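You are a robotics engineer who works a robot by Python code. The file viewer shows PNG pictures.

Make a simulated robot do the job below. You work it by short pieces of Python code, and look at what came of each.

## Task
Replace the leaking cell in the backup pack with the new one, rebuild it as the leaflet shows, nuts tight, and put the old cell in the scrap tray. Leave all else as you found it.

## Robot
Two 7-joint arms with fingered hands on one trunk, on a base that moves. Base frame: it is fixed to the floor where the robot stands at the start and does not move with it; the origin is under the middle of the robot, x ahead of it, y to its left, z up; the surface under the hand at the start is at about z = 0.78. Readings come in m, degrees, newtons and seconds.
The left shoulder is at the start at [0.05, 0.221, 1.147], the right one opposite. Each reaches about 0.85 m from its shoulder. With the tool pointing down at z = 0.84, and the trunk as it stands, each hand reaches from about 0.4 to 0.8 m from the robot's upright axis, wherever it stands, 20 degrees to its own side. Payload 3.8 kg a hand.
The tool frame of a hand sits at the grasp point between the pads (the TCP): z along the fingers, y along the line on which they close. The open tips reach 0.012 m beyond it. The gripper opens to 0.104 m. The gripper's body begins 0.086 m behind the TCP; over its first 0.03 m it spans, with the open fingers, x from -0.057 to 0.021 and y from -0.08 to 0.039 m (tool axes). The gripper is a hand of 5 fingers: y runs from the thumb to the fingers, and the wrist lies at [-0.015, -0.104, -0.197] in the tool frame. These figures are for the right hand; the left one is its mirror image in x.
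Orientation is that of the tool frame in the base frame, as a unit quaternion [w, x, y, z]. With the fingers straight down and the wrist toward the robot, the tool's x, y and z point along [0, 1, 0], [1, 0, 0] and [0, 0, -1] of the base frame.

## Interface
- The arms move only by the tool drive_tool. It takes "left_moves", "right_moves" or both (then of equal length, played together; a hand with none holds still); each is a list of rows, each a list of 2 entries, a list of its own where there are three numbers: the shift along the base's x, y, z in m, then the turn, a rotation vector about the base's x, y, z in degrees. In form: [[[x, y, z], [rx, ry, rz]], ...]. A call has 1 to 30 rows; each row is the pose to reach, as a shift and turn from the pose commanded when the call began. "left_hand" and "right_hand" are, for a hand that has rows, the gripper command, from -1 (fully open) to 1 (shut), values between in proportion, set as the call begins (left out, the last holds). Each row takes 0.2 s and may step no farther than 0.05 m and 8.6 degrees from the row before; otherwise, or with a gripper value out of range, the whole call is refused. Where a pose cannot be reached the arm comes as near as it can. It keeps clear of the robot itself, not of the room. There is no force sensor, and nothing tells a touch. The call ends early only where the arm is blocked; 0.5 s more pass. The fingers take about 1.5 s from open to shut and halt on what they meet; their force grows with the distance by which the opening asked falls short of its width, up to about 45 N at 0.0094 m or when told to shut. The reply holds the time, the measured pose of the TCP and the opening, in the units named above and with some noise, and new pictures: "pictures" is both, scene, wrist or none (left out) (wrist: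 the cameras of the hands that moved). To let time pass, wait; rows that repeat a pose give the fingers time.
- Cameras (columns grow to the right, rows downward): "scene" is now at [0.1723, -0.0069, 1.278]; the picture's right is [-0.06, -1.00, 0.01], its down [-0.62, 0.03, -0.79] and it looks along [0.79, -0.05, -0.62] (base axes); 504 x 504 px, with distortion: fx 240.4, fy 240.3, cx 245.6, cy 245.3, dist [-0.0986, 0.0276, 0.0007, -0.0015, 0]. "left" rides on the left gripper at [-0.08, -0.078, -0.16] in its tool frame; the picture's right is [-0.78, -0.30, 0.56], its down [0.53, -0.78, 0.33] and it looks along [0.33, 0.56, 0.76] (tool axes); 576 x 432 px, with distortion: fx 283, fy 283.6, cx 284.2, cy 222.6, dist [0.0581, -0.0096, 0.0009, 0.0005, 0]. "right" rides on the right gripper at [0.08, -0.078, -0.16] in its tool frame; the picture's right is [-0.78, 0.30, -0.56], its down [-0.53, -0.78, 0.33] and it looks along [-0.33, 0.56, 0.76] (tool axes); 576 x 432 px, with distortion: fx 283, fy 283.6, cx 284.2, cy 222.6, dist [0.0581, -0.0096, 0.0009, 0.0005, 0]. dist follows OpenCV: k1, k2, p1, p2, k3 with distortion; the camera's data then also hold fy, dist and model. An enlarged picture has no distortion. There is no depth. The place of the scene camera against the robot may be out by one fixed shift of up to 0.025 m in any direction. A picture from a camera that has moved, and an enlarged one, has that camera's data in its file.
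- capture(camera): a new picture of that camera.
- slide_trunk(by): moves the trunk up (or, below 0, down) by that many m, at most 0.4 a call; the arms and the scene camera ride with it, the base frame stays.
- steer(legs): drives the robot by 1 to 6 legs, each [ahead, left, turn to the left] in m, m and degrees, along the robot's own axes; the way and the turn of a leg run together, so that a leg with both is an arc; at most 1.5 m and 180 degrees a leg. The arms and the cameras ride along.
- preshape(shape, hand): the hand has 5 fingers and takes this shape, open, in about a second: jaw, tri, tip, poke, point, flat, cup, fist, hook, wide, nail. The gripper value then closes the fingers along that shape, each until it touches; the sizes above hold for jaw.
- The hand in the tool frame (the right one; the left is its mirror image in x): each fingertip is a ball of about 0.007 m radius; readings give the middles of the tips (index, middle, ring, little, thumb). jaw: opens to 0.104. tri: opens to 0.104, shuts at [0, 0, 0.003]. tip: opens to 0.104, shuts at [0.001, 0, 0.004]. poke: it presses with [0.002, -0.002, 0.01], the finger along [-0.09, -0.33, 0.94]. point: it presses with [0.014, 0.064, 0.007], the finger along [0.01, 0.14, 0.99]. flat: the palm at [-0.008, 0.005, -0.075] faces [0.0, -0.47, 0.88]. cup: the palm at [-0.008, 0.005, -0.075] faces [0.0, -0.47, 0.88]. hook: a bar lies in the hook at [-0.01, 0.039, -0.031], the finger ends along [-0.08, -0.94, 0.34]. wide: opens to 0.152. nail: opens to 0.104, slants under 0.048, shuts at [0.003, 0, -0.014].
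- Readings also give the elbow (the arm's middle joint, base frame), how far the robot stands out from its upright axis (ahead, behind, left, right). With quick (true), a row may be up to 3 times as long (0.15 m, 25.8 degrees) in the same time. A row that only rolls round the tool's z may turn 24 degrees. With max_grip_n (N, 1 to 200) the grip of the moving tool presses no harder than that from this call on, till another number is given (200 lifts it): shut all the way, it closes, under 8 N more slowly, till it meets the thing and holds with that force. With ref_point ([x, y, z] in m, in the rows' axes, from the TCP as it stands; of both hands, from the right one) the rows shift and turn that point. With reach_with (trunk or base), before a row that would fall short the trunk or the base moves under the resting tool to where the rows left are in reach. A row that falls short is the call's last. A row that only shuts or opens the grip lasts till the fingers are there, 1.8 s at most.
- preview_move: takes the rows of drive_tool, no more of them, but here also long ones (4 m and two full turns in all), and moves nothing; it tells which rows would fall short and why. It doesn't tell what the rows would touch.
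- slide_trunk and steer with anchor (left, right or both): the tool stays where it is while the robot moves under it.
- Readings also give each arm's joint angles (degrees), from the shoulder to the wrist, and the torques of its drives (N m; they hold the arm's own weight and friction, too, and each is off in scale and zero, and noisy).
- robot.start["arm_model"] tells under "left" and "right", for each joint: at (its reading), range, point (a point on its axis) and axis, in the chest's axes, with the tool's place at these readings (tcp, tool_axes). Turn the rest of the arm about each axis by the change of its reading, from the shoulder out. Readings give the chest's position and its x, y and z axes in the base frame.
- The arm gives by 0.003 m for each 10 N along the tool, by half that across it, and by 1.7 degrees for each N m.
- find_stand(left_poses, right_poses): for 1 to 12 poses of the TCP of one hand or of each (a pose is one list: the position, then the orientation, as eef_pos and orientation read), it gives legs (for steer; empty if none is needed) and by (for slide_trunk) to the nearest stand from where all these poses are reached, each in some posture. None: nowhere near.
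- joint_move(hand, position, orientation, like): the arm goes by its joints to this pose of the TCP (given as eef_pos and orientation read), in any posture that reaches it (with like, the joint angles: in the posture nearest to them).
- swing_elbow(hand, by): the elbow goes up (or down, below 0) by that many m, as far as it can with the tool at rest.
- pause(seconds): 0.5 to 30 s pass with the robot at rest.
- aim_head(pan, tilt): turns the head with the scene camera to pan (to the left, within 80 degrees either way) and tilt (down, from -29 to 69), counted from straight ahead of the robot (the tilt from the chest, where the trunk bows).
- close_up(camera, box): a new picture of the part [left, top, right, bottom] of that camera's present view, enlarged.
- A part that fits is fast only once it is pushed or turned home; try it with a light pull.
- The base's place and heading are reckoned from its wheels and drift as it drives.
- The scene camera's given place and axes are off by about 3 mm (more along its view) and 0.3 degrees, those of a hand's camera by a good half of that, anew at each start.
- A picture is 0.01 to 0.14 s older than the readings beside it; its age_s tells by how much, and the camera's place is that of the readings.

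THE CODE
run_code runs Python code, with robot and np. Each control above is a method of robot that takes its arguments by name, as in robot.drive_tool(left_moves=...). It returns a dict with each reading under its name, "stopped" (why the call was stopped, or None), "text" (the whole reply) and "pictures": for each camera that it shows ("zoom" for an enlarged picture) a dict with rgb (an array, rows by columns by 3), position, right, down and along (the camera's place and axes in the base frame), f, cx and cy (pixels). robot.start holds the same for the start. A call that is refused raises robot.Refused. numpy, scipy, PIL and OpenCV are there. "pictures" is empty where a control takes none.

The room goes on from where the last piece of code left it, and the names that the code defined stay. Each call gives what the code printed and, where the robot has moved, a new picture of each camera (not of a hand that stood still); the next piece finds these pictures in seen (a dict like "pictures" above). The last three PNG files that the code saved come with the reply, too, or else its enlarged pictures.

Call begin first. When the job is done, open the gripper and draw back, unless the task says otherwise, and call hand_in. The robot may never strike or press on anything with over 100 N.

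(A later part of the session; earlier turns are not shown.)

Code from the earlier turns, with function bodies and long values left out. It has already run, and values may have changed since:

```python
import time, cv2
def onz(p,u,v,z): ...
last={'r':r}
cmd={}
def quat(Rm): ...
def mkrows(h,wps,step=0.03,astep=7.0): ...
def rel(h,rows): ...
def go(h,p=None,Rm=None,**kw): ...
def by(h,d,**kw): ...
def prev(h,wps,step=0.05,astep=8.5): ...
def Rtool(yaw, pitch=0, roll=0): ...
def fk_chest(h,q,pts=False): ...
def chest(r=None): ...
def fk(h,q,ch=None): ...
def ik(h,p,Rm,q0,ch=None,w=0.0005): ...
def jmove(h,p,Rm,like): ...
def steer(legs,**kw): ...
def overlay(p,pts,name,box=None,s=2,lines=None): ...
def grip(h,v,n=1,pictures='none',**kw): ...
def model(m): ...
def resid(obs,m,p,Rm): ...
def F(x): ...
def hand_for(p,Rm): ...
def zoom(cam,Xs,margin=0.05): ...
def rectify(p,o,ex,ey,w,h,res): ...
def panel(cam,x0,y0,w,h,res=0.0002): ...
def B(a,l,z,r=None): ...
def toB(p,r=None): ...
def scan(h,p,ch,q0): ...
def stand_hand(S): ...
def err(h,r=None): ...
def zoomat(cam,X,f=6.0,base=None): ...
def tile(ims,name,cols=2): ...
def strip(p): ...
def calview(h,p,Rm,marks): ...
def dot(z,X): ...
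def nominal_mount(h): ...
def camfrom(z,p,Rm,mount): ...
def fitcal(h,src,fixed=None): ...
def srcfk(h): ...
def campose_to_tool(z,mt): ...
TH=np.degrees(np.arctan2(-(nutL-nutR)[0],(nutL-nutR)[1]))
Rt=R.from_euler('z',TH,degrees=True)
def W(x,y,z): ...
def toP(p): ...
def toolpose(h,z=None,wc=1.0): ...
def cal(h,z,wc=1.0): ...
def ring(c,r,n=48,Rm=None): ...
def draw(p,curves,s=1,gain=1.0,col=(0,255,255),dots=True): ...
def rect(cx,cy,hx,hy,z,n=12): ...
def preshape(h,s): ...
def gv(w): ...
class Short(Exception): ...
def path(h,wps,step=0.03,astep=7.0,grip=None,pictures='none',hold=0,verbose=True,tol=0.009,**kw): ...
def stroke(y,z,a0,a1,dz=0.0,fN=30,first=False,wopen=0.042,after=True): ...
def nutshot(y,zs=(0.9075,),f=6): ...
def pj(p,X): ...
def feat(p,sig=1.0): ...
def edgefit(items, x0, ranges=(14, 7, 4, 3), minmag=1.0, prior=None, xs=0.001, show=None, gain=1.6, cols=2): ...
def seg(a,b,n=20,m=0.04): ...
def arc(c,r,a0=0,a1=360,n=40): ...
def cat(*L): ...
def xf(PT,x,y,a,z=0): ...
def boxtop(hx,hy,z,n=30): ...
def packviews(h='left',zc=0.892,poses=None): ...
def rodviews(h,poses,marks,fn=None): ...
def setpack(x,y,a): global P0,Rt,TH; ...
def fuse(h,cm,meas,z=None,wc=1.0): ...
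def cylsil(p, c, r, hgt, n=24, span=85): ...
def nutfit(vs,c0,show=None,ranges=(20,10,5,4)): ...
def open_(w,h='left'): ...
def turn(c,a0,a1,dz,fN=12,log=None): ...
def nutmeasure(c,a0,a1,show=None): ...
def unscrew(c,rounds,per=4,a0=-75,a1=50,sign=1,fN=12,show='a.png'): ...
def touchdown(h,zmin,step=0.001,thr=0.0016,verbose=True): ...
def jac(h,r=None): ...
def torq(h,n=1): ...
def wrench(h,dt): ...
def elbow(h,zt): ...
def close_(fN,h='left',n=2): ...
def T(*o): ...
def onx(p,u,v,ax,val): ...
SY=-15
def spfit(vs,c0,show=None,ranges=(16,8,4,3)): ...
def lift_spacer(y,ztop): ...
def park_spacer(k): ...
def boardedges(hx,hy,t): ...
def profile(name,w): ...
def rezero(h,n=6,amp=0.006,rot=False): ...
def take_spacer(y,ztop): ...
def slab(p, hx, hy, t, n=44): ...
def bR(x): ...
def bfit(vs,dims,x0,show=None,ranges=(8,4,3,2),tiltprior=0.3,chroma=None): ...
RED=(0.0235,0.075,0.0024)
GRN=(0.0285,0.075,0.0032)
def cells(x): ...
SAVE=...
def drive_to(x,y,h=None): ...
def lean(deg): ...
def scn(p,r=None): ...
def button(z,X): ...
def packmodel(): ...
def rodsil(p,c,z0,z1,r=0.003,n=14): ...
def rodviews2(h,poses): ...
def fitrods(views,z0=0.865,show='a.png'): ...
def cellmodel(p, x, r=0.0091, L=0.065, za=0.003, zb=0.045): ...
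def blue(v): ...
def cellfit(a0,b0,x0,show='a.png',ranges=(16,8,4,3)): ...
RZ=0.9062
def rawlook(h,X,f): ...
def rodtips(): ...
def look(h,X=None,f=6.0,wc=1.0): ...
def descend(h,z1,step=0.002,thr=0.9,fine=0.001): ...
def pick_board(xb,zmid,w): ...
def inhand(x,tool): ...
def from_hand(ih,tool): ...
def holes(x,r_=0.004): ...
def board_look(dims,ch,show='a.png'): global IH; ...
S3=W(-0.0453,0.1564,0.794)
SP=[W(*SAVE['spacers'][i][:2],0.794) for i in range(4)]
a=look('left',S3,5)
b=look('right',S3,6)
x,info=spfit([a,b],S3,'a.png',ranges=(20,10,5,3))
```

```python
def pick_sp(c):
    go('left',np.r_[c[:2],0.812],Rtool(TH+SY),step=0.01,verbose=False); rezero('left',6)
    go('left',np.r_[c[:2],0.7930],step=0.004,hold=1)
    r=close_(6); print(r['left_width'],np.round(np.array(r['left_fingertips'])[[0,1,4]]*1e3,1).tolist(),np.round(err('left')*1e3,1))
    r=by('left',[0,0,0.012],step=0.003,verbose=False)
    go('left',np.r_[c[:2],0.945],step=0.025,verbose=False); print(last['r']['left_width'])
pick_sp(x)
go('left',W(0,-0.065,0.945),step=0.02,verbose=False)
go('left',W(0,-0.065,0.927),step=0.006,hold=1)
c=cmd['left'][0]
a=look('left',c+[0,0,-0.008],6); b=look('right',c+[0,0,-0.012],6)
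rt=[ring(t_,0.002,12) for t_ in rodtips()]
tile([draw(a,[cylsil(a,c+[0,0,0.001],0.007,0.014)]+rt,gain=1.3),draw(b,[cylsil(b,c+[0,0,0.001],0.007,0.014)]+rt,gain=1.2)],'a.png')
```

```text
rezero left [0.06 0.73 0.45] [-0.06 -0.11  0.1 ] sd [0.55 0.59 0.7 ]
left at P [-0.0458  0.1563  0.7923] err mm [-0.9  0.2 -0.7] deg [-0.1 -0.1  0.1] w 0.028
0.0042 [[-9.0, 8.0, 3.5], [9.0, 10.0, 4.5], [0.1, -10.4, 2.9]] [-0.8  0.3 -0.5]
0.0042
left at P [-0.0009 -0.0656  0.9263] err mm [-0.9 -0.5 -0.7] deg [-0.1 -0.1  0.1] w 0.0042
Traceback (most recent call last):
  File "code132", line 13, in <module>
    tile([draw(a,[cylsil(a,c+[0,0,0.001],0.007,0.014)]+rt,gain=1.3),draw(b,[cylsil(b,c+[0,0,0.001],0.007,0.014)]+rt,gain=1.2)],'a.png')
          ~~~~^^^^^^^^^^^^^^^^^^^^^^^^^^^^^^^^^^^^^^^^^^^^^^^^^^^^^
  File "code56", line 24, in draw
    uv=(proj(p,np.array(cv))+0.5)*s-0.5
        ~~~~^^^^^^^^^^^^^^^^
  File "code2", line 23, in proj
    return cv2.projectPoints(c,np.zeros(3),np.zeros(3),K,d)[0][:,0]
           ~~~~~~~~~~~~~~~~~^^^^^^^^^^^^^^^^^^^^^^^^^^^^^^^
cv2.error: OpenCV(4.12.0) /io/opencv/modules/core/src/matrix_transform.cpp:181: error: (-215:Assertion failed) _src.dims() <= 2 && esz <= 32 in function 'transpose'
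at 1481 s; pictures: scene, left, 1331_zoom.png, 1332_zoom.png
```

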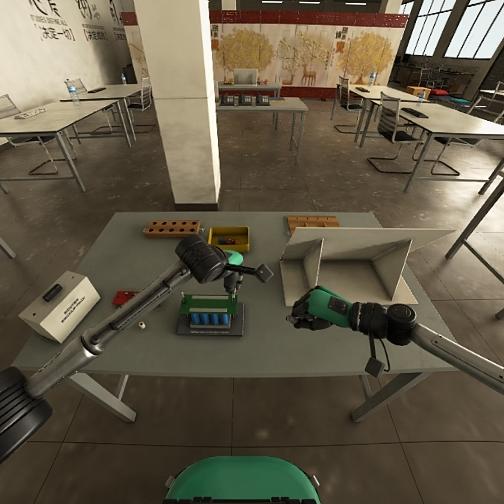

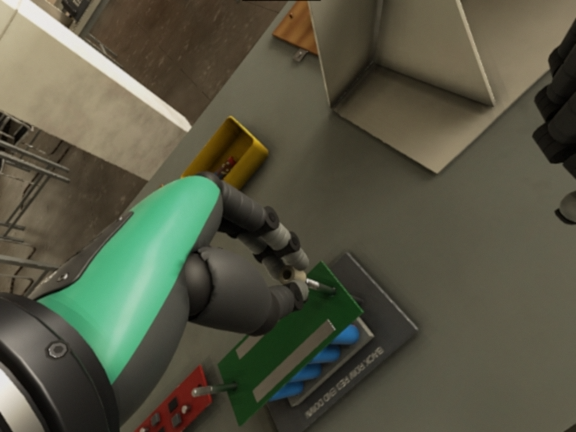

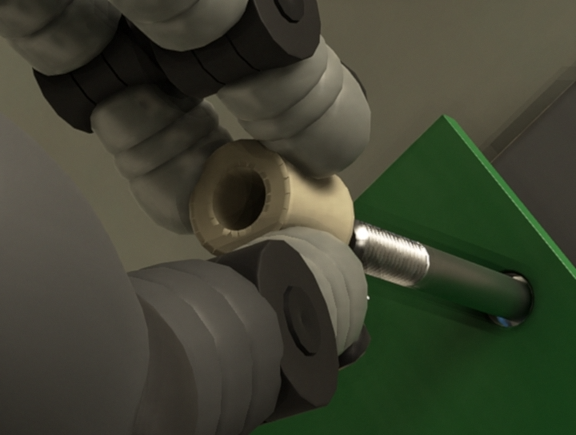

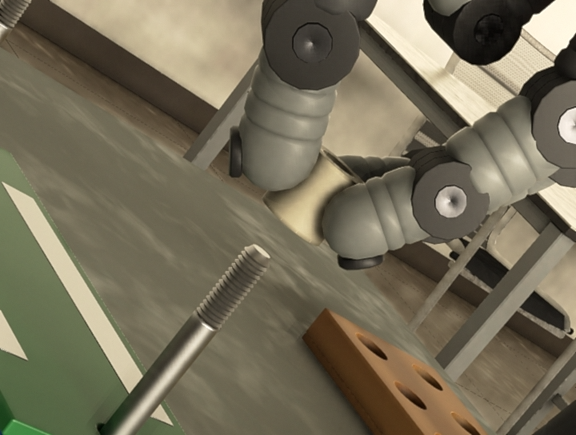

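```python
def spdraw(a,b,ct,name='a.png',Rm=None):
    L=[ring(ct,0.007,28),ring(ct,0.004,16),ring(ct-[0,0,0.014],0.007,28)]+[ring(t_,0.002,12) for t_ in rodtips()]
    tile([draw(a,L,gain=1.3),draw(b,L,gain=1.2)],name)
spdraw(a,b,c+[0,0,0.001])
```

```text
at 1481 s; pictures: a.png
```

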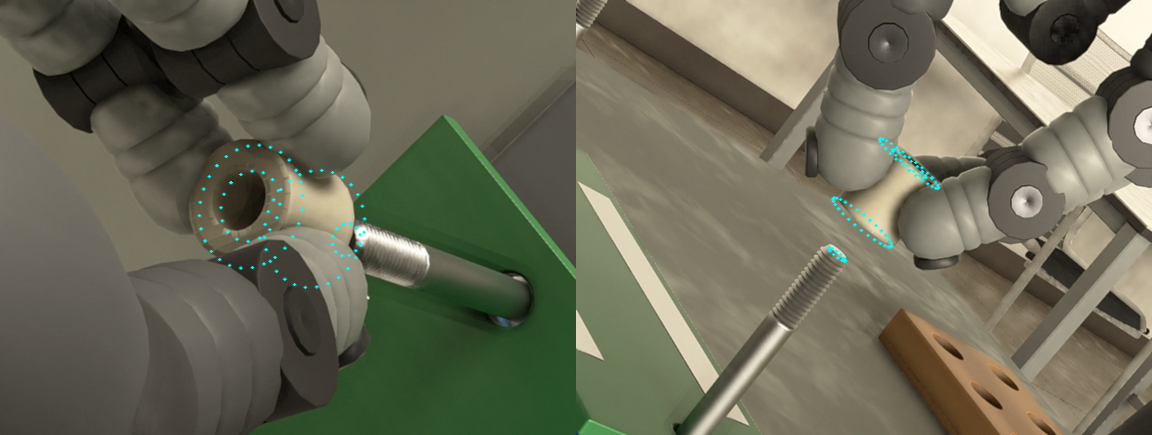

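```python
def rodsil(p,c,z0,z1,r=0.003,n=14):
    v=np.array(c)-p['position']; s=np.cross([0,0,1],v); s/=np.linalg.norm(s)
    return cat(seg(np.r_[c[:2],z0]+r*s,np.r_[c[:2],z1]+r*s,n),seg(np.r_[c[:2],z1]-r*s,np.r_[c[:2],z0]-r*s,n))
def rodfit(vs,c,z0=0.880,z1=0.892,show=None):
    x,info=edgefit([(v,(lambda x,v=v:rodsil(v,np.r_[x[:2],RZ],z0,z1,x[2])),0) for v in vs],np.r_[c[:2],0.0025],ranges=(8,4,3),show=show,minmag=2,gain=1.3,prior=lambda x:np.array([(x[2]-0.0025)*2e3]))
    print('rod',np.round(toP(np.r_[x[:2],RZ])*1e3,1),'r',round(x[2]*1e3,2),info); return np.r_[x[:2],RZ]
def spin(a,b,c0,show=None):
    def fa(x): return arc(x[:3],0.0038,0,360,28)
    def fb(x):
        v=x[:3]-b['position']; az=np.degrees(np.arctan2(v[1],v[0])); return arc(x[:3]-[0,0,0.014],0.007,az+180-88,az+180+88,24)
    def fb2(x): return rodsil(b,x[:3],x[2]-0.0135,x[2]-0.0105,0.007,8)
    def fa2(x):
        v=x[:3]-a['position']; az=np.degrees(np.arctan2(v[1],v[0])); return cat(arc(x[:3],0.007,az-80,az+80,16),arc(x[:3]-[0,0,0.014],0.007,az+180-60,az+180+60,12))
    x,info=edgefit([(a,fa,0),(a,fa2,0),(b,fb,0),(b,fb2,0)],c0,ranges=(9,5,3),show=show,minmag=1.5,gain=1.3)
    print('spacer top',np.round(toP(x)*1e3,1),info); return x
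rd=rodfit([a,b],W(0,-0.065,RZ),show='b.png')
s=spin(a,b,c+Rt.apply([0.001,0.0005,0.001]),'a.png')
```

```text
rod [ -1.2 -65.7 906.2] r 2.78 {'n': 31, 'inl': 30, 'rms': 0.3286357225991466}
spacer top [  1.3 -64.6 928.6] {'n': 56, 'inl': 42, 'rms': 0.48919771873253953}
at 1481 s; pictures: b.png, a.png
```

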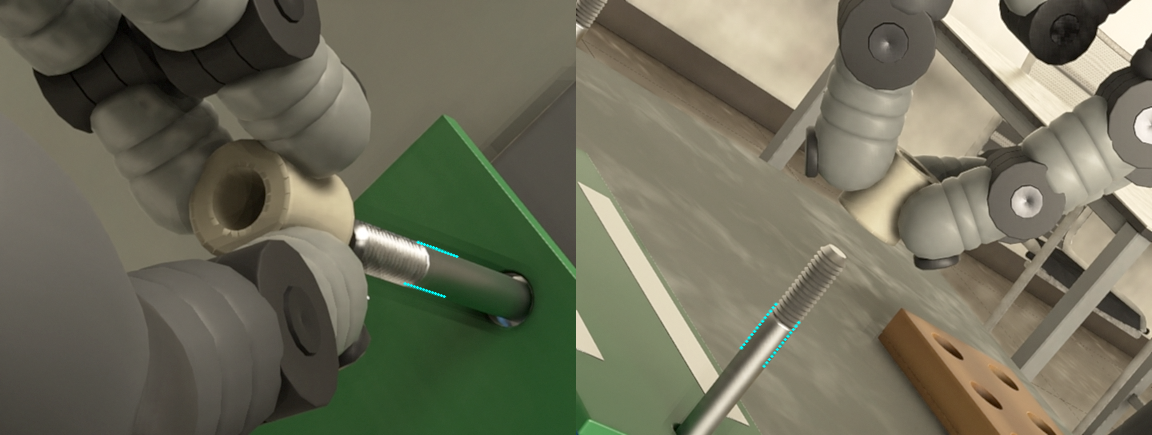

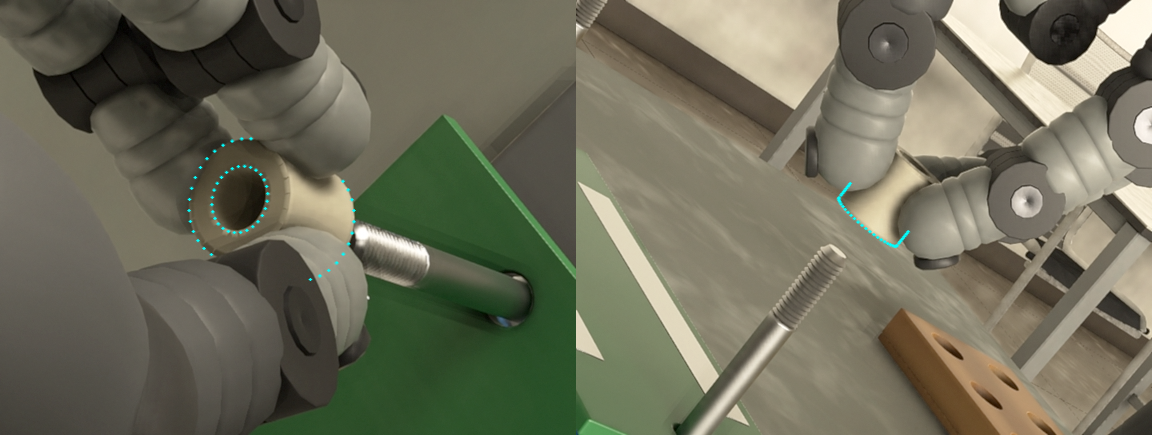

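```python
def sp_look(y,off):
    c=cmd['left'][0]
    a=look('left',c+[0,0,-0.008],6); b=look('right',c+[0,0,-0.014],6)
    rd=rodfit([a,b],W(0,y,RZ),z0=ZR[0],z1=ZR[1],show='b.png'); s=spin(a,b,c+off,'a.png')
    print('spacer-rod',np.round(Rt.inv().apply(s-rd)*1e3,1)); return rd,s
ZR=(0.880,0.892)
off=s-cmd['left'][0]
d=rd-s; go('left',cmd['left'][0]+[d[0]*0.9,d[1]*0.9,-0.005],step=0.003,hold=1)
rd,s=sp_look(-0.065,off)
```

```text
left at P [-0.0026 -0.0662  0.9234] err mm [-0.4 -0.1  1.4] deg [-0.1 -0.1  0.1] w 0.0042
rod [ -3.  -67.2 906.2] r 2.42 {'n': 20, 'inl': 18, 'rms': 0.153999937139422}
spacer top [ -0.8 -65.5 924.1] {'n': 53, 'inl': 40, 'rms': 0.5577135420394339}
spacer-rod [ 2.1  1.7 17.9]
at 1482 s; pictures: scene, left, b.png, a.png
```

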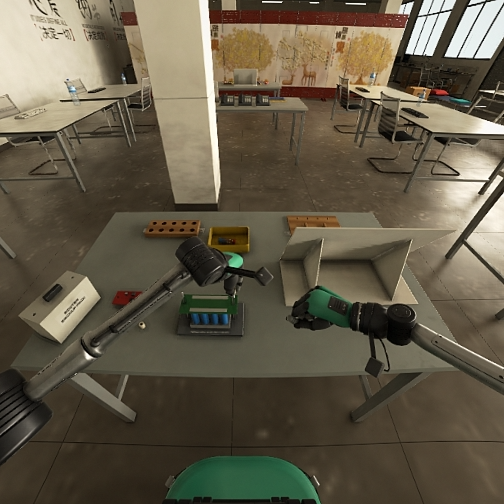

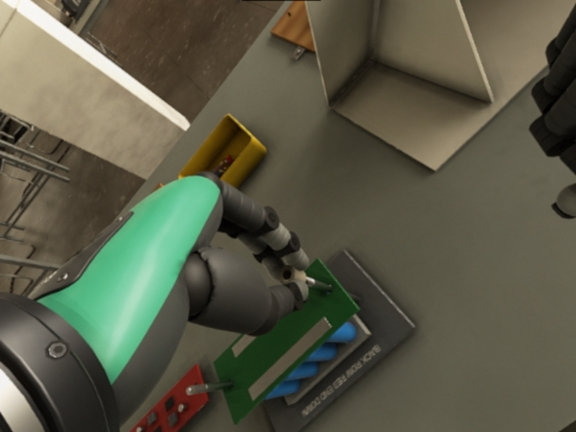

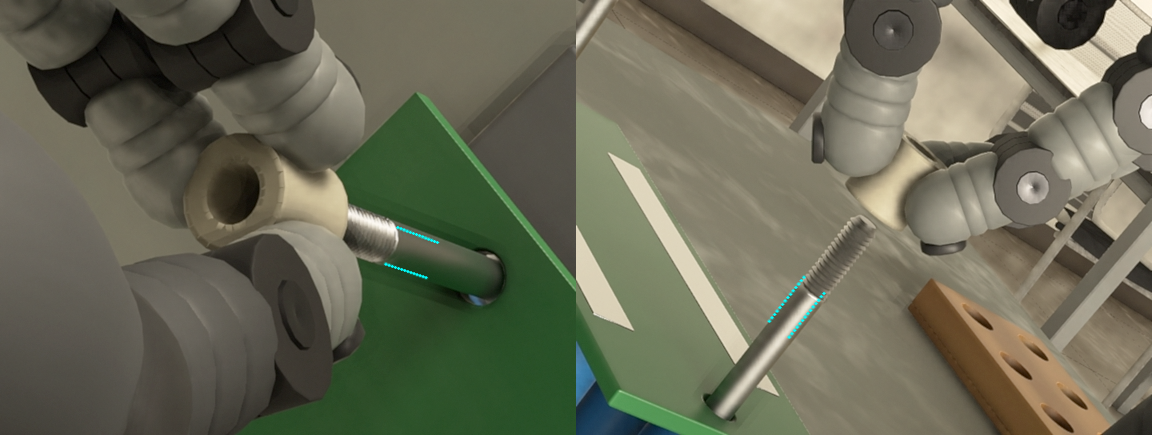

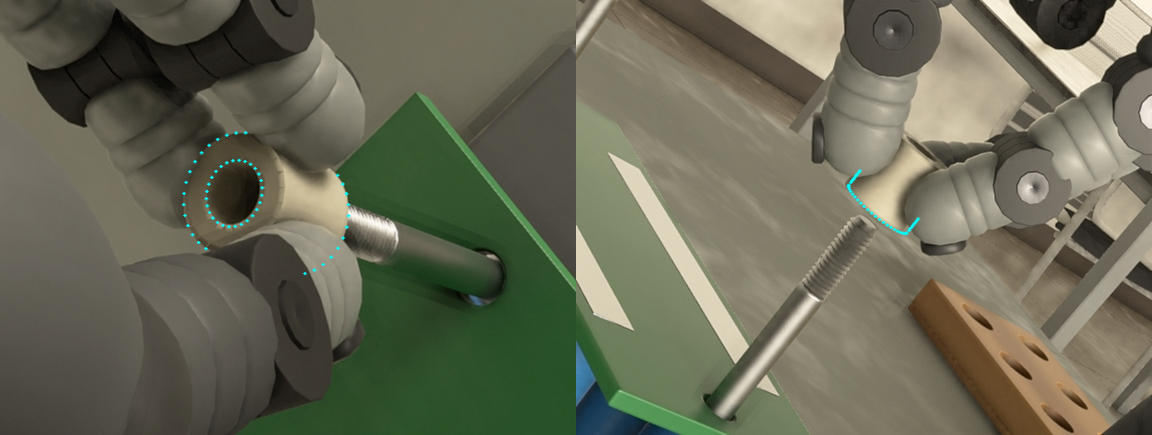

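```python
by('left',Rt.apply([0.0004,0.0002,0]),verbose=False)
o=descend('left',0.913,step=0.0015)
c=cmd['left'][0]
a=look('left',c+[0,0,-0.008],6); b=look('right',c+[0,0,-0.010],6)
spdraw(a,b,c+off)
```

```text
[(920.0, -0.3, -0.2), (918.5, -0.1, 0.7), (917.0, 0.1, -0.4), (915.5, 0.6, 0.4), (914.0, -0.2, 1.1), (913.0, -0.3, -0.0)]
at 1487 s; pictures: scene, left, a.png
```

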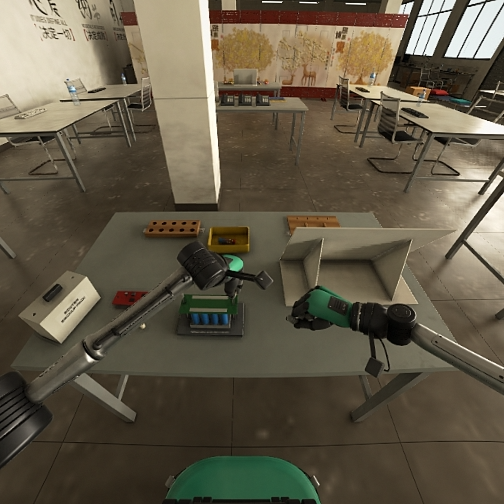

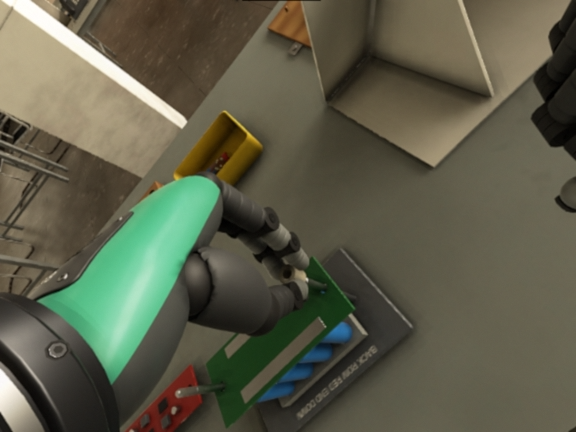

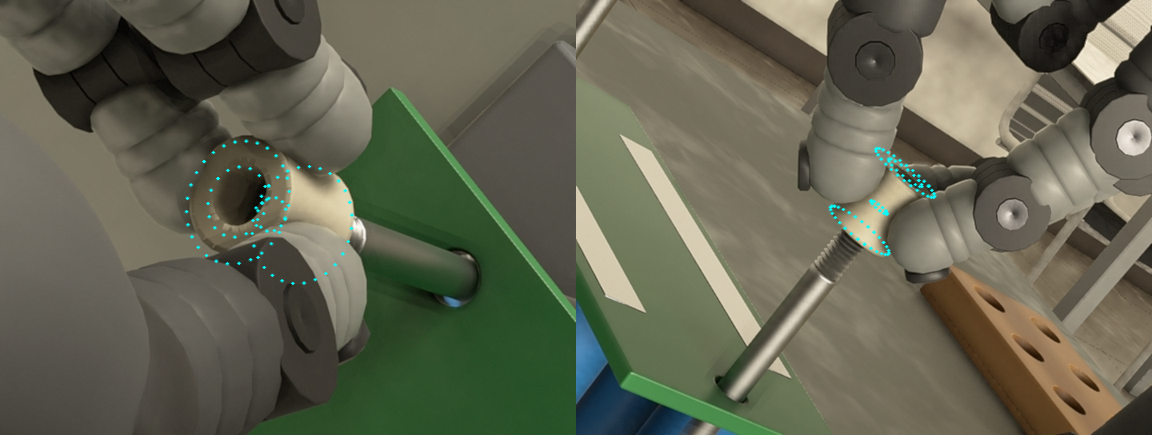

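```python
SPR=toP(cmd['left'][0]); print(SPR)
go('left',np.r_[cmd['left'][0][:2],0.877],step=0.003)
o=descend('left',0.8718,step=0.0015)
c=cmd['left'][0]
a=look('left',c+[0,0,-0.004],6); b=look('right',c+[0,0,-0.004],6)
spdraw(a,b,c+off,'b.png')
open_(0.028);open_(0.028)
go('left',np.r_[c[:2],0.945],step=0.008)
a=look('left',c,6); b=look('right',c,6)
spdraw(a,b,W(0,-0.065,0.872))
```

```text
[-0.0018 -0.0658  0.913 ]
left at P [-0.0019 -0.0651  0.8773] err mm [-0.   0.7  0.3] deg [-0.  -0.2  0.1] w 0.0044
[(875.0, 1.5, -0.8), (873.5, 1.3, 0.0), (872.0, 0.3, -0.8), (871.8, 0.2, -0.6)]
left at P [-0.0034 -0.0645  0.9463] err mm [-1.4  1.4  1.3] deg [-0.1 -0.1  0.1] w 0.0277
at 1497 s; pictures: scene, left, b.png, a.png
```

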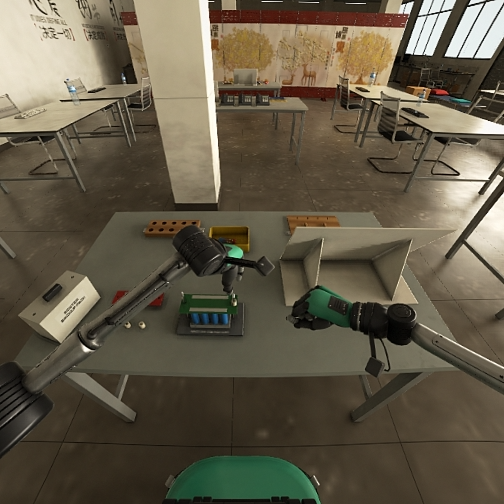

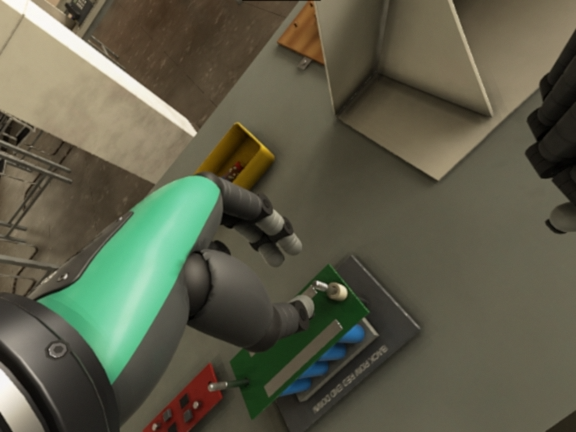

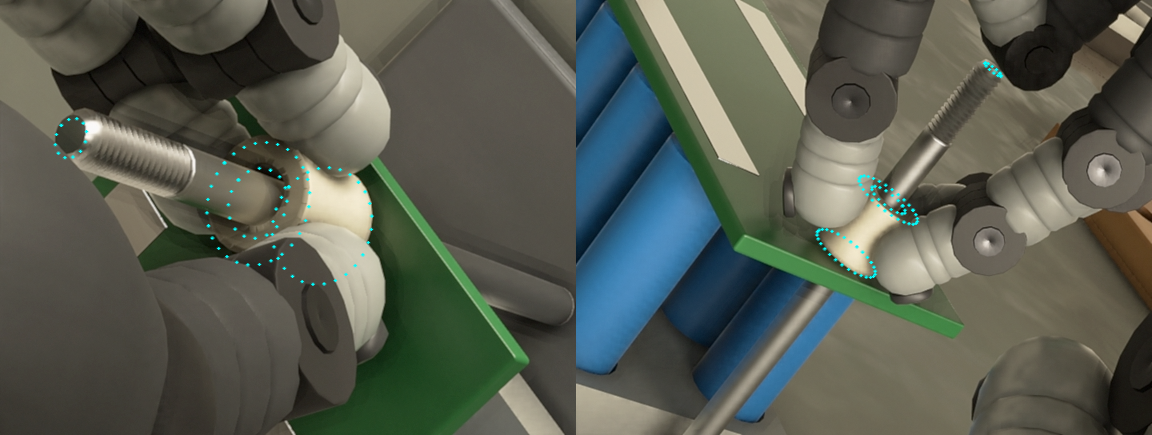

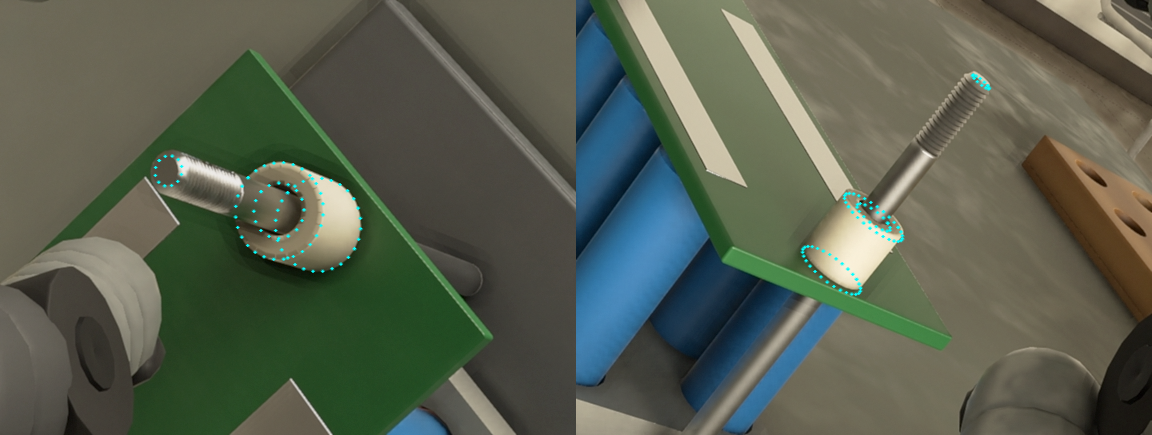

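```python
def fetch_sp(i):
    S=SP[i]
    go('left',np.r_[S[:2],0.945],Rtool(TH+SY),grip=gv(0.028),verbose=False)
    elbow('left',1.15)
    go('left',np.r_[S[:2],0.83],step=0.02,hold=1,verbose=False)
    a=look('left',S,5); b=look('right',S,6)
    x,info=spfit([a,b],S,'c.png',ranges=(14,7,4,3)); print(np.round(toP(x)*1e3,1),info)
    assert np.linalg.norm(x-S)<0.003 and info['inl']>35
    pick_sp(x)
def sp_hover(y):
    global off
    go('left',W(-0.0015,y-0.0007,0.945),step=0.02,verbose=False); rezero('left',6)
    go('left',W(-0.0015,y-0.0007,0.9235),step=0.005,hold=1)
    c=cmd['left'][0]
    a=look('left',c+[0,0,-0.008],6); b=look('right',c+[0,0,-0.014],6)
    s=spin(a,b,c+off,'b.png'); off=s-c; spdraw(a,b,s); print('spacer-rod',np.round(Rt.inv().apply(s-W(0,y,RZ))*1e3,1)); return a,b,s
fetch_sp(2)
a,b,s=sp_hover(0.065)
```

```text
[-27.6 194.2 794.1] {'n': 73, 'inl': 71, 'rms': 0.33486427654028117}
rezero left [-0.43 -0.28  0.27] [-0.08  0.01  0.1 ] sd [0.31 0.82 0.52]
left at P [-0.0268  0.1974  0.7923] err mm [ 1.1  3.1 -0.7] deg [0.  0.  0.1] w 0.0277
0.0034 [[-10.5, 5.7, 3.8], [9.0, 6.8, 2.4], [1.4, -13.2, 2.9]] [ 1.   3.  -0.6]
0.0034
rezero left [-0.33  0.46  0.02] [-0.11 -0.01  0.1 ] sd [0.51 0.5  0.7 ]
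left at P [-0.0016  0.0633  0.9239] err mm [-0.2 -1.   0.4] deg [0.  0.  0.1] w 0.0037
spacer top [  0.6  65.4 924.4] {'n': 30, 'inl': 26, 'rms': 0.5965201277320781}
spacer-rod [ 0.6  0.4 18.2]
at 1519 s; pictures: scene, left, c.png, b.png, a.png
```

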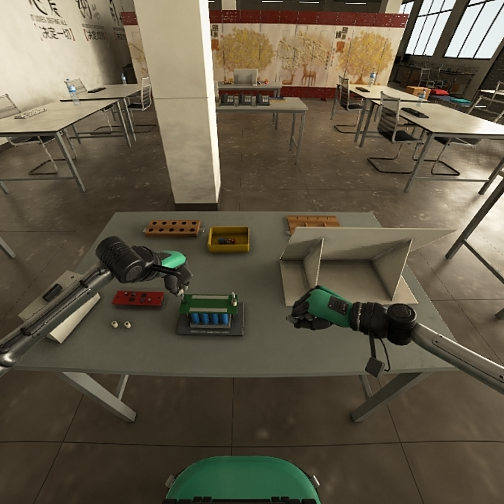

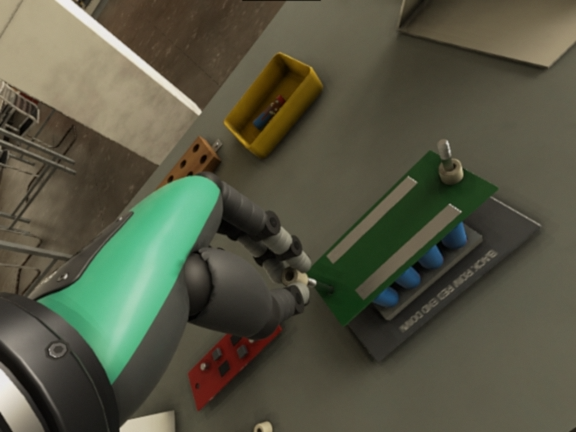

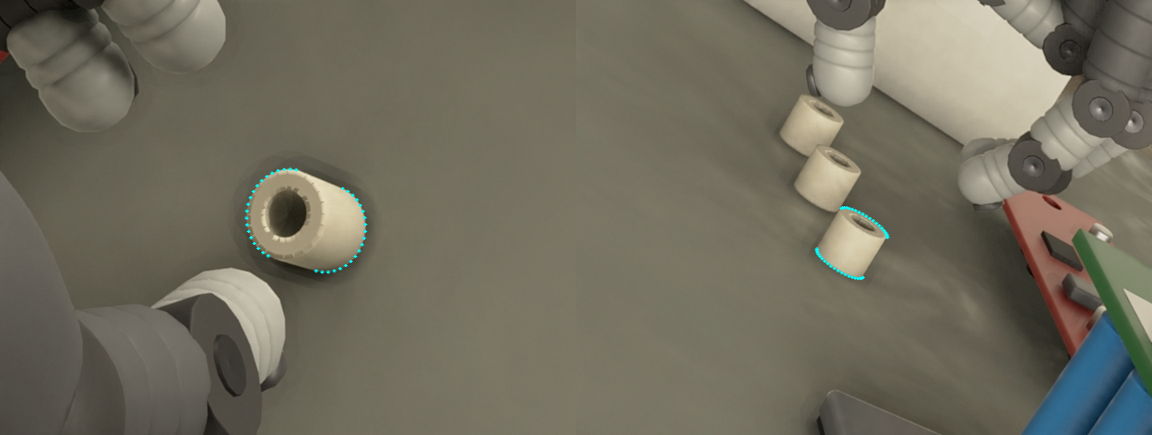

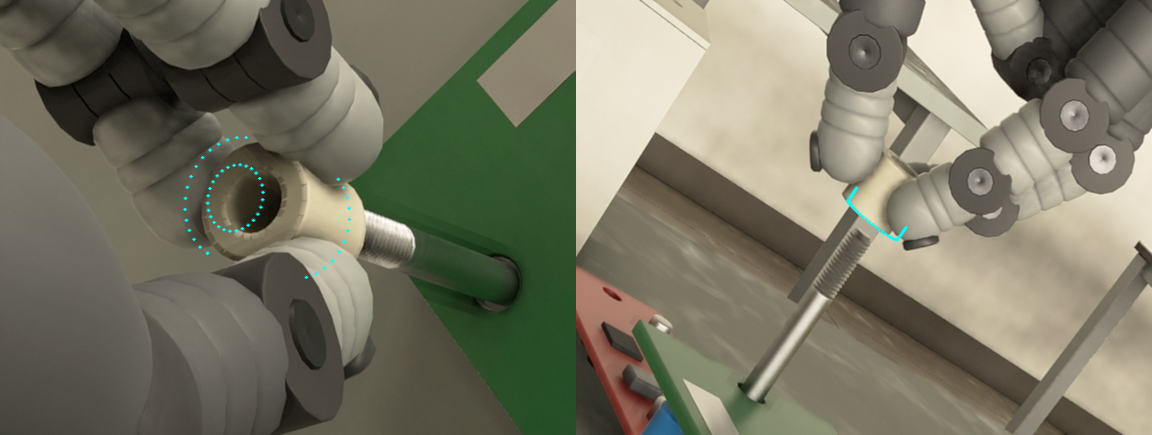

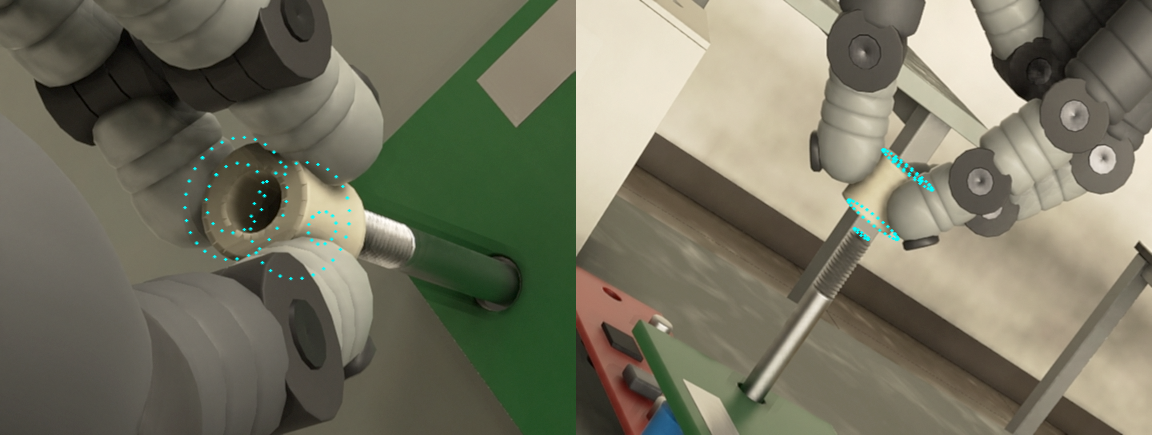

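```python
print(last['r']['left_joint angles'],last['r']['left_elbow'],last['r']['chest position'])
print([j['range'] for j in robot.start['arm_model']['left']['joints']] if 'joints' in robot.start['arm_model']['left'] else robot.start['arm_model']['left'])
c=cmd['left'][0]
s0=onz(a,(258,203),0.9252) if False else c+Rt.apply([0.0,-0.001,0.0015])
s=spin(a,b,s0,'b.png'); spdraw(a,b,s)
z=zoomat('scene',W(0,0.33,0.83),3); tile([z],'c.png',1)
```

```text
[27.5, 39.7, -37.5, 108.8, 30.9, -69.2, 27.7] [0.2446, 0.2498, 1.0682] [0.0535, -0.1299, 1.2745]
{'at': [53.98, 34.06, -25.37, 127.61, 38.66, -115.0, 43.42], 'range': [[-66.0, 170.0], [-23.0, 147.0], [-147.0, 147.0], [2.0, 144.0], [-164.0, 164.0], [-115.0, 115.0], [-172.0, 172.0]], 'point': [[0.0397, 0.1521, 0.0002], [0.0397, 0.2211, 0.0002], [0.0984, 0.2702, -0.0424], [0.2569, 0.3742, -0.1246], [0.303, 0.3155, -0.0451], [0.34, 0.1766, 0.1254], [0.3789, 0.1766, 0.0866]], 'axis': [[0.0, -1.0, 0.0], [0.5879, 0.0, 0.809], [-0.6702, -0.56, 0.487], [0.1575, -0.7486, -0.644], [-0.1656, 0.6229, -0.7646], [-0.4851, -0.7264, -0.4868], [-0.7083, -0.0002, 0.706]], 'slides': [False, False, False, False, False, False, False], 'tcp': [0.4711, 0.1616, -0.0551], 'tool_axes': [[-0.0002, 1.0, 0.0], [0.99, 0.0002, 0.1408], [0.1408, 0.0, -0.99]]}
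spacer top [ -1.8  63.8 924.8] {'n': 51, 'inl': 34, 'rms': 0.4421940835775373}
at 1519 s; pictures: b.png, a.png, c.png
```

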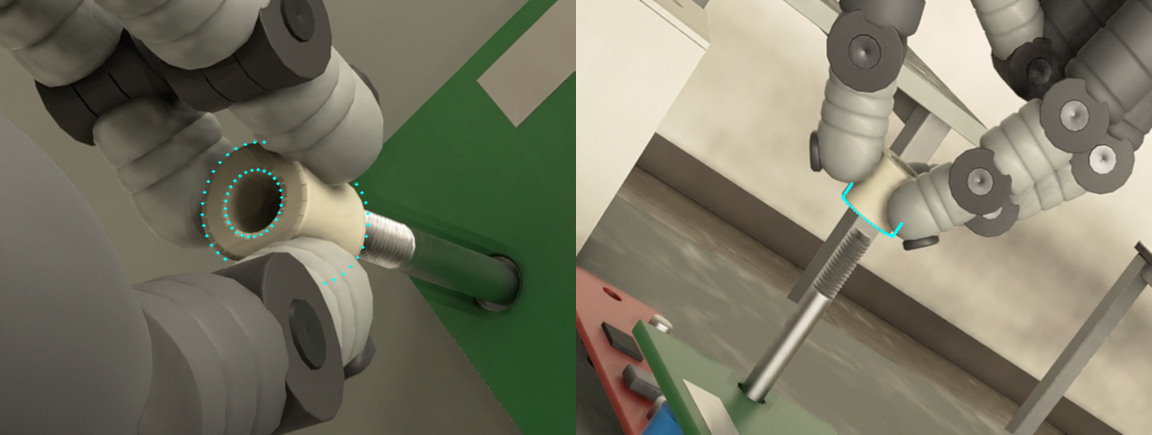

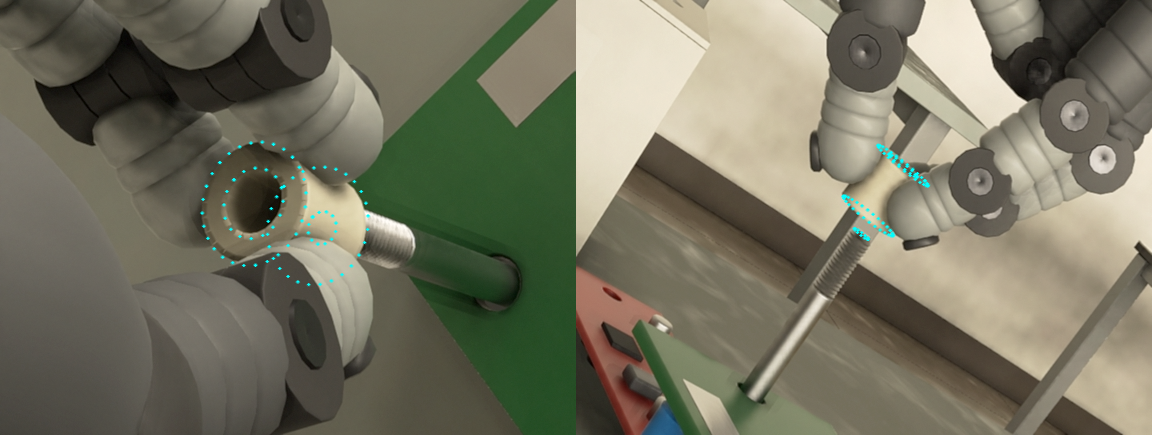

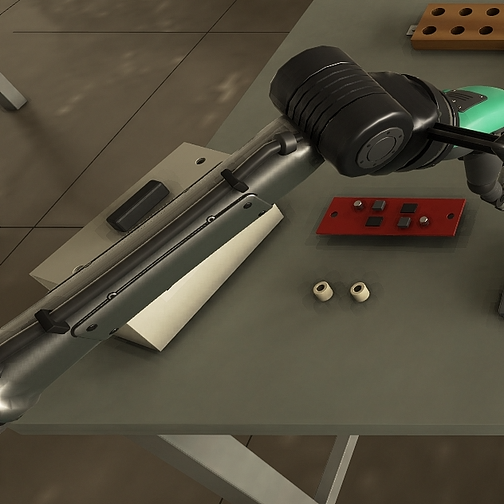

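```python
off=s-cmd['left'][0]
d=W(0,0.065,0)-s
go('left',cmd['left'][0]+[0,0,0.005],verbose=False)
go('left',cmd['left'][0]+[d[0],d[1],-0.0065],step=0.003,hold=1)
c=cmd['left'][0]
a=look('left',c+[0,0,-0.008],6); b=look('right',c+[0,0,-0.014],6)
s=spin(a,b,c+off,None)
L=[ring(s,0.007,28),ring(s,0.004,16),ring(s-[0,0,0.014],0.007,28)]
tile([draw(v,L+[rodsil(v,W(0,0.065,RZ),0.86,RZ,0.0028,20)[0]],gain=1.3) for v in (a,b)],'a.png')
```

```text
left at P [0.0002 0.0649 0.923 ] err mm [-0.1 -0.6  1. ] deg [-0.2  0.   0.1] w 0.0037
spacer top [ -0.1  65.4 923.6] {'n': 52, 'inl': 38, 'rms': 0.47968105800213345}
at 1520 s; pictures: scene, a.png
```

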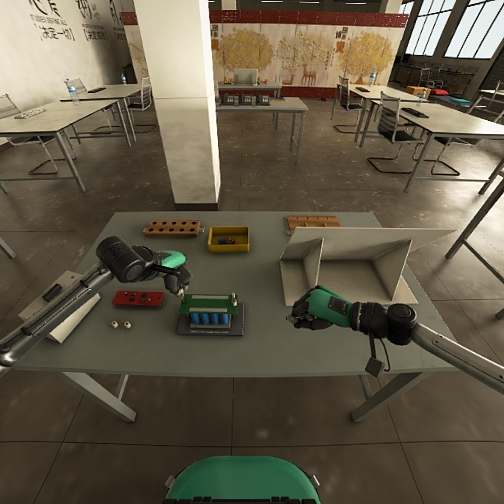

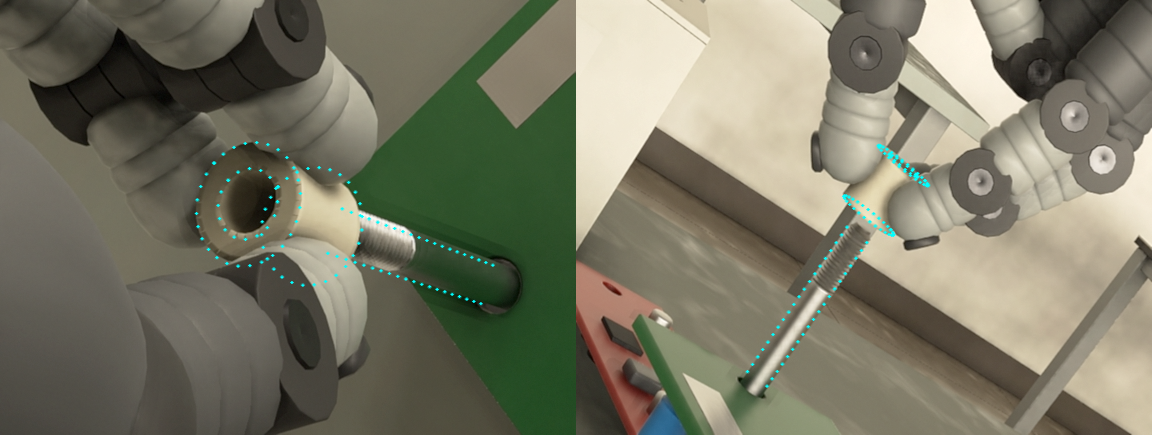

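```python
off=s-cmd['left'][0]
by('left',Rt.apply([0.0003,-0.0002,0]),verbose=False)
o=descend('left',0.913,step=0.0015)
c=cmd['left'][0]
a=look('left',c+[0,0,-0.008],6); b=look('right',c+[0,0,-0.010],6)
spdraw(a,b,c+off)
```

```text
[(920.0, -0.0, -1.5), (918.5, 1.3, -1.3), (917.0, -0.9, -1.6), (915.5, -0.1, -1.2), (914.0, -0.7, -1.4), (913.0, -0.3, -0.7)]
at 1525 s; pictures: scene, left, a.png
```

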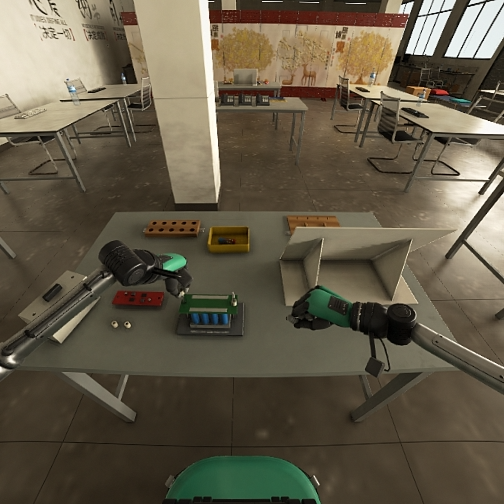

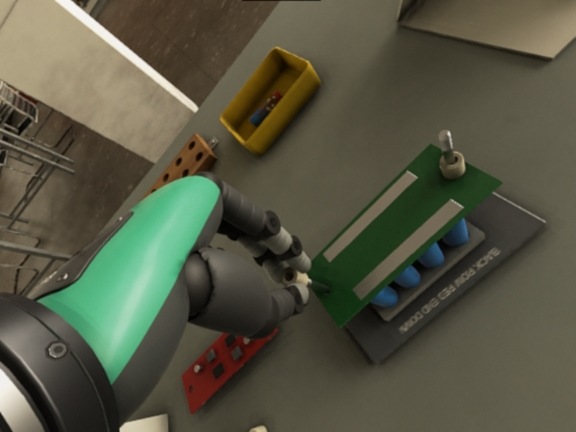

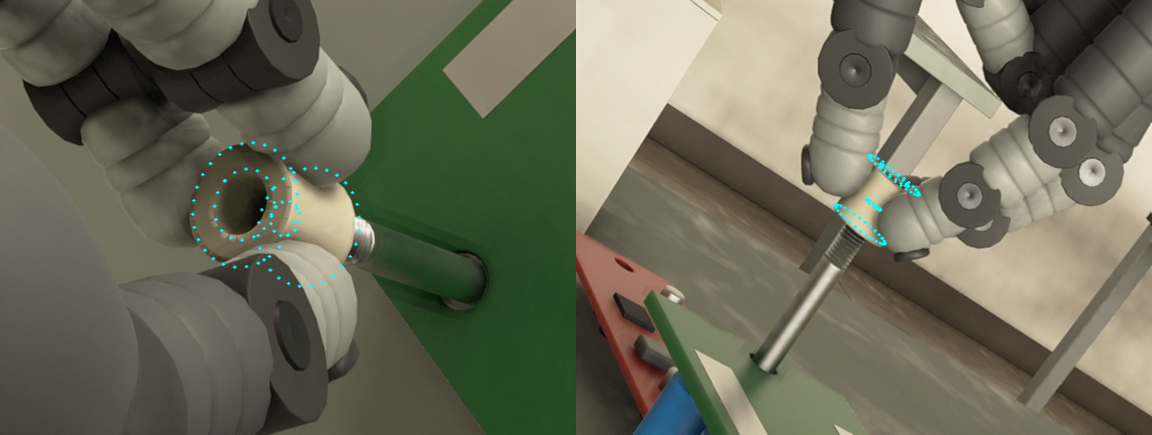

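```python
def sp_down(y,ztop):
    go('left',np.r_[cmd['left'][0][:2],ztop+0.005],step=0.003)
    o=descend('left',ztop-0.0002,step=0.0015)
    c=cmd['left'][0]
    open_(0.028);open_(0.028)
    go('left',np.r_[c[:2],0.945],step=0.008)
    a=look('left',c,6); b=look('right',c,6)
    spdraw(a,b,W(0,y,ztop),'b.png')
sp_down(0.065,0.872)
RB=W(0.057,0.2297,0.7968)
go('left',W(0.057,0.2297,0.945),Rtool(TH),grip=gv(0.062),verbose=False)
go('left',W(0.057,0.2297,0.86),step=0.02,hold=1)
a=look('left',RB,2.0); b=look('right',RB,4)
xb=bfit([a,b],RED,np.r_[RB,np.radians(TH),0,0],'a.png',chroma=0)
```

```text
left at P [-0.0021  0.063   0.8782] err mm [-2.9 -2.   1.2] deg [-0.2  0.  -0.1] w 0.0
[(875.0, 1.8, -0.5), (873.5, 2.4, -1.9), (872.0, 0.9, 0.4), (871.8, 0.6, 0.8)]
left at P [0.0003 0.0651 0.9451] err mm [-0.3 -0.2  0.1] deg [-0.  -0.2  0.1] w 0.0283
left at P [0.0575 0.2296 0.8588] err mm [ 0.5 -0.1 -1.2] deg [ 0.   0.  -0.2] w 0.0602
board [ 57.1 229.2 797.8] yaw -0.8 tilt [ 0.27 -1.75] {'n': 108, 'inl': 105, 'rms': 0.39912621940011034}
at 1539 s; pictures: scene, left, b.png, a.png
```

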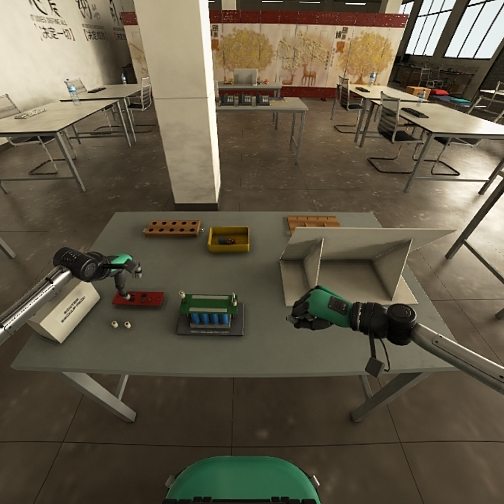

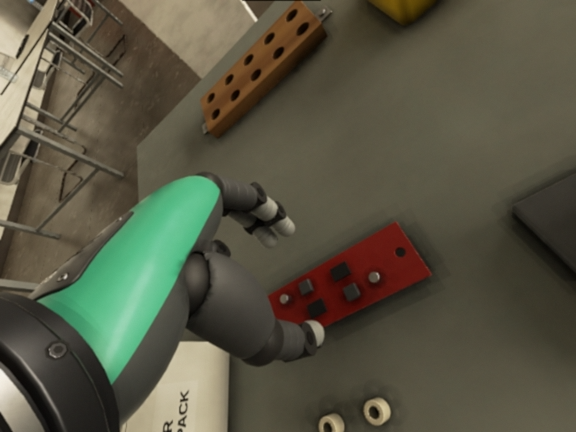

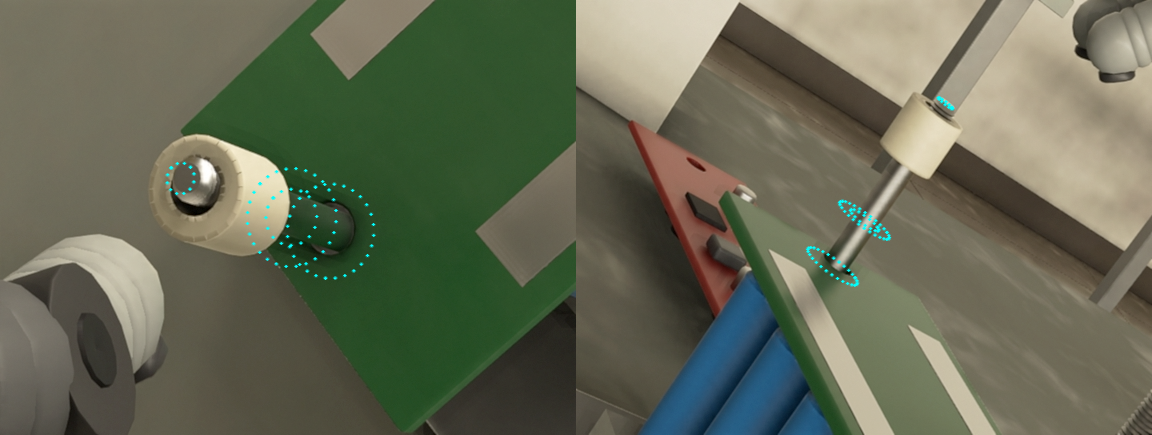

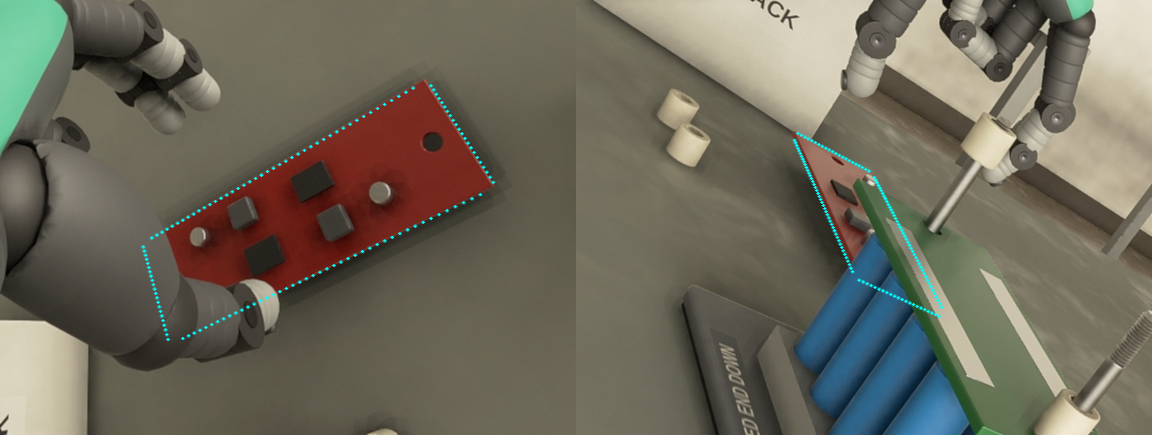

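```python
go('left',W(0.057,0.2297,0.95),step=0.03,verbose=False)
go('left',W(0,0.065,0.95),Rtool(TH+SY),grip=gv(0.028),verbose=False)
go('left',W(0,0.065,0.925),step=0.01,hold=1)
c=W(0,0.065,0.898)
a=look('left',c,6); b=look('right',c,6); z=zoomat('scene',c,6)
def cz(p,X,h=100,s=3):
    u,v=pj(p,np.array([X]))[0]; u=int(u);v=int(v); im=p['rgb'][max(v-h,0):v+h,max(u-h,0):u+h]; return cv2.resize(im,None,fx=s,fy=s,interpolation=cv2.INTER_CUBIC)
tile([cz(a,c,100,3),cz(b,c,75,4),cz(z,c,50,6)],'a.png',3)
x,info=spfit([a,b],W(0,0.065,0.904),'b.png'); print(toP(x),info)
```

```text
left at P [-0.0001  0.0646  0.9254] err mm [-0.1 -0.4  0.4] deg [-0.1  0.1  0.1] w 0.0279
[-0.0001  0.0653  0.9037] {'n': 49, 'inl': 46, 'rms': 0.23184377388911512}
at 1543 s; pictures: scene, left, a.png, b.png
```

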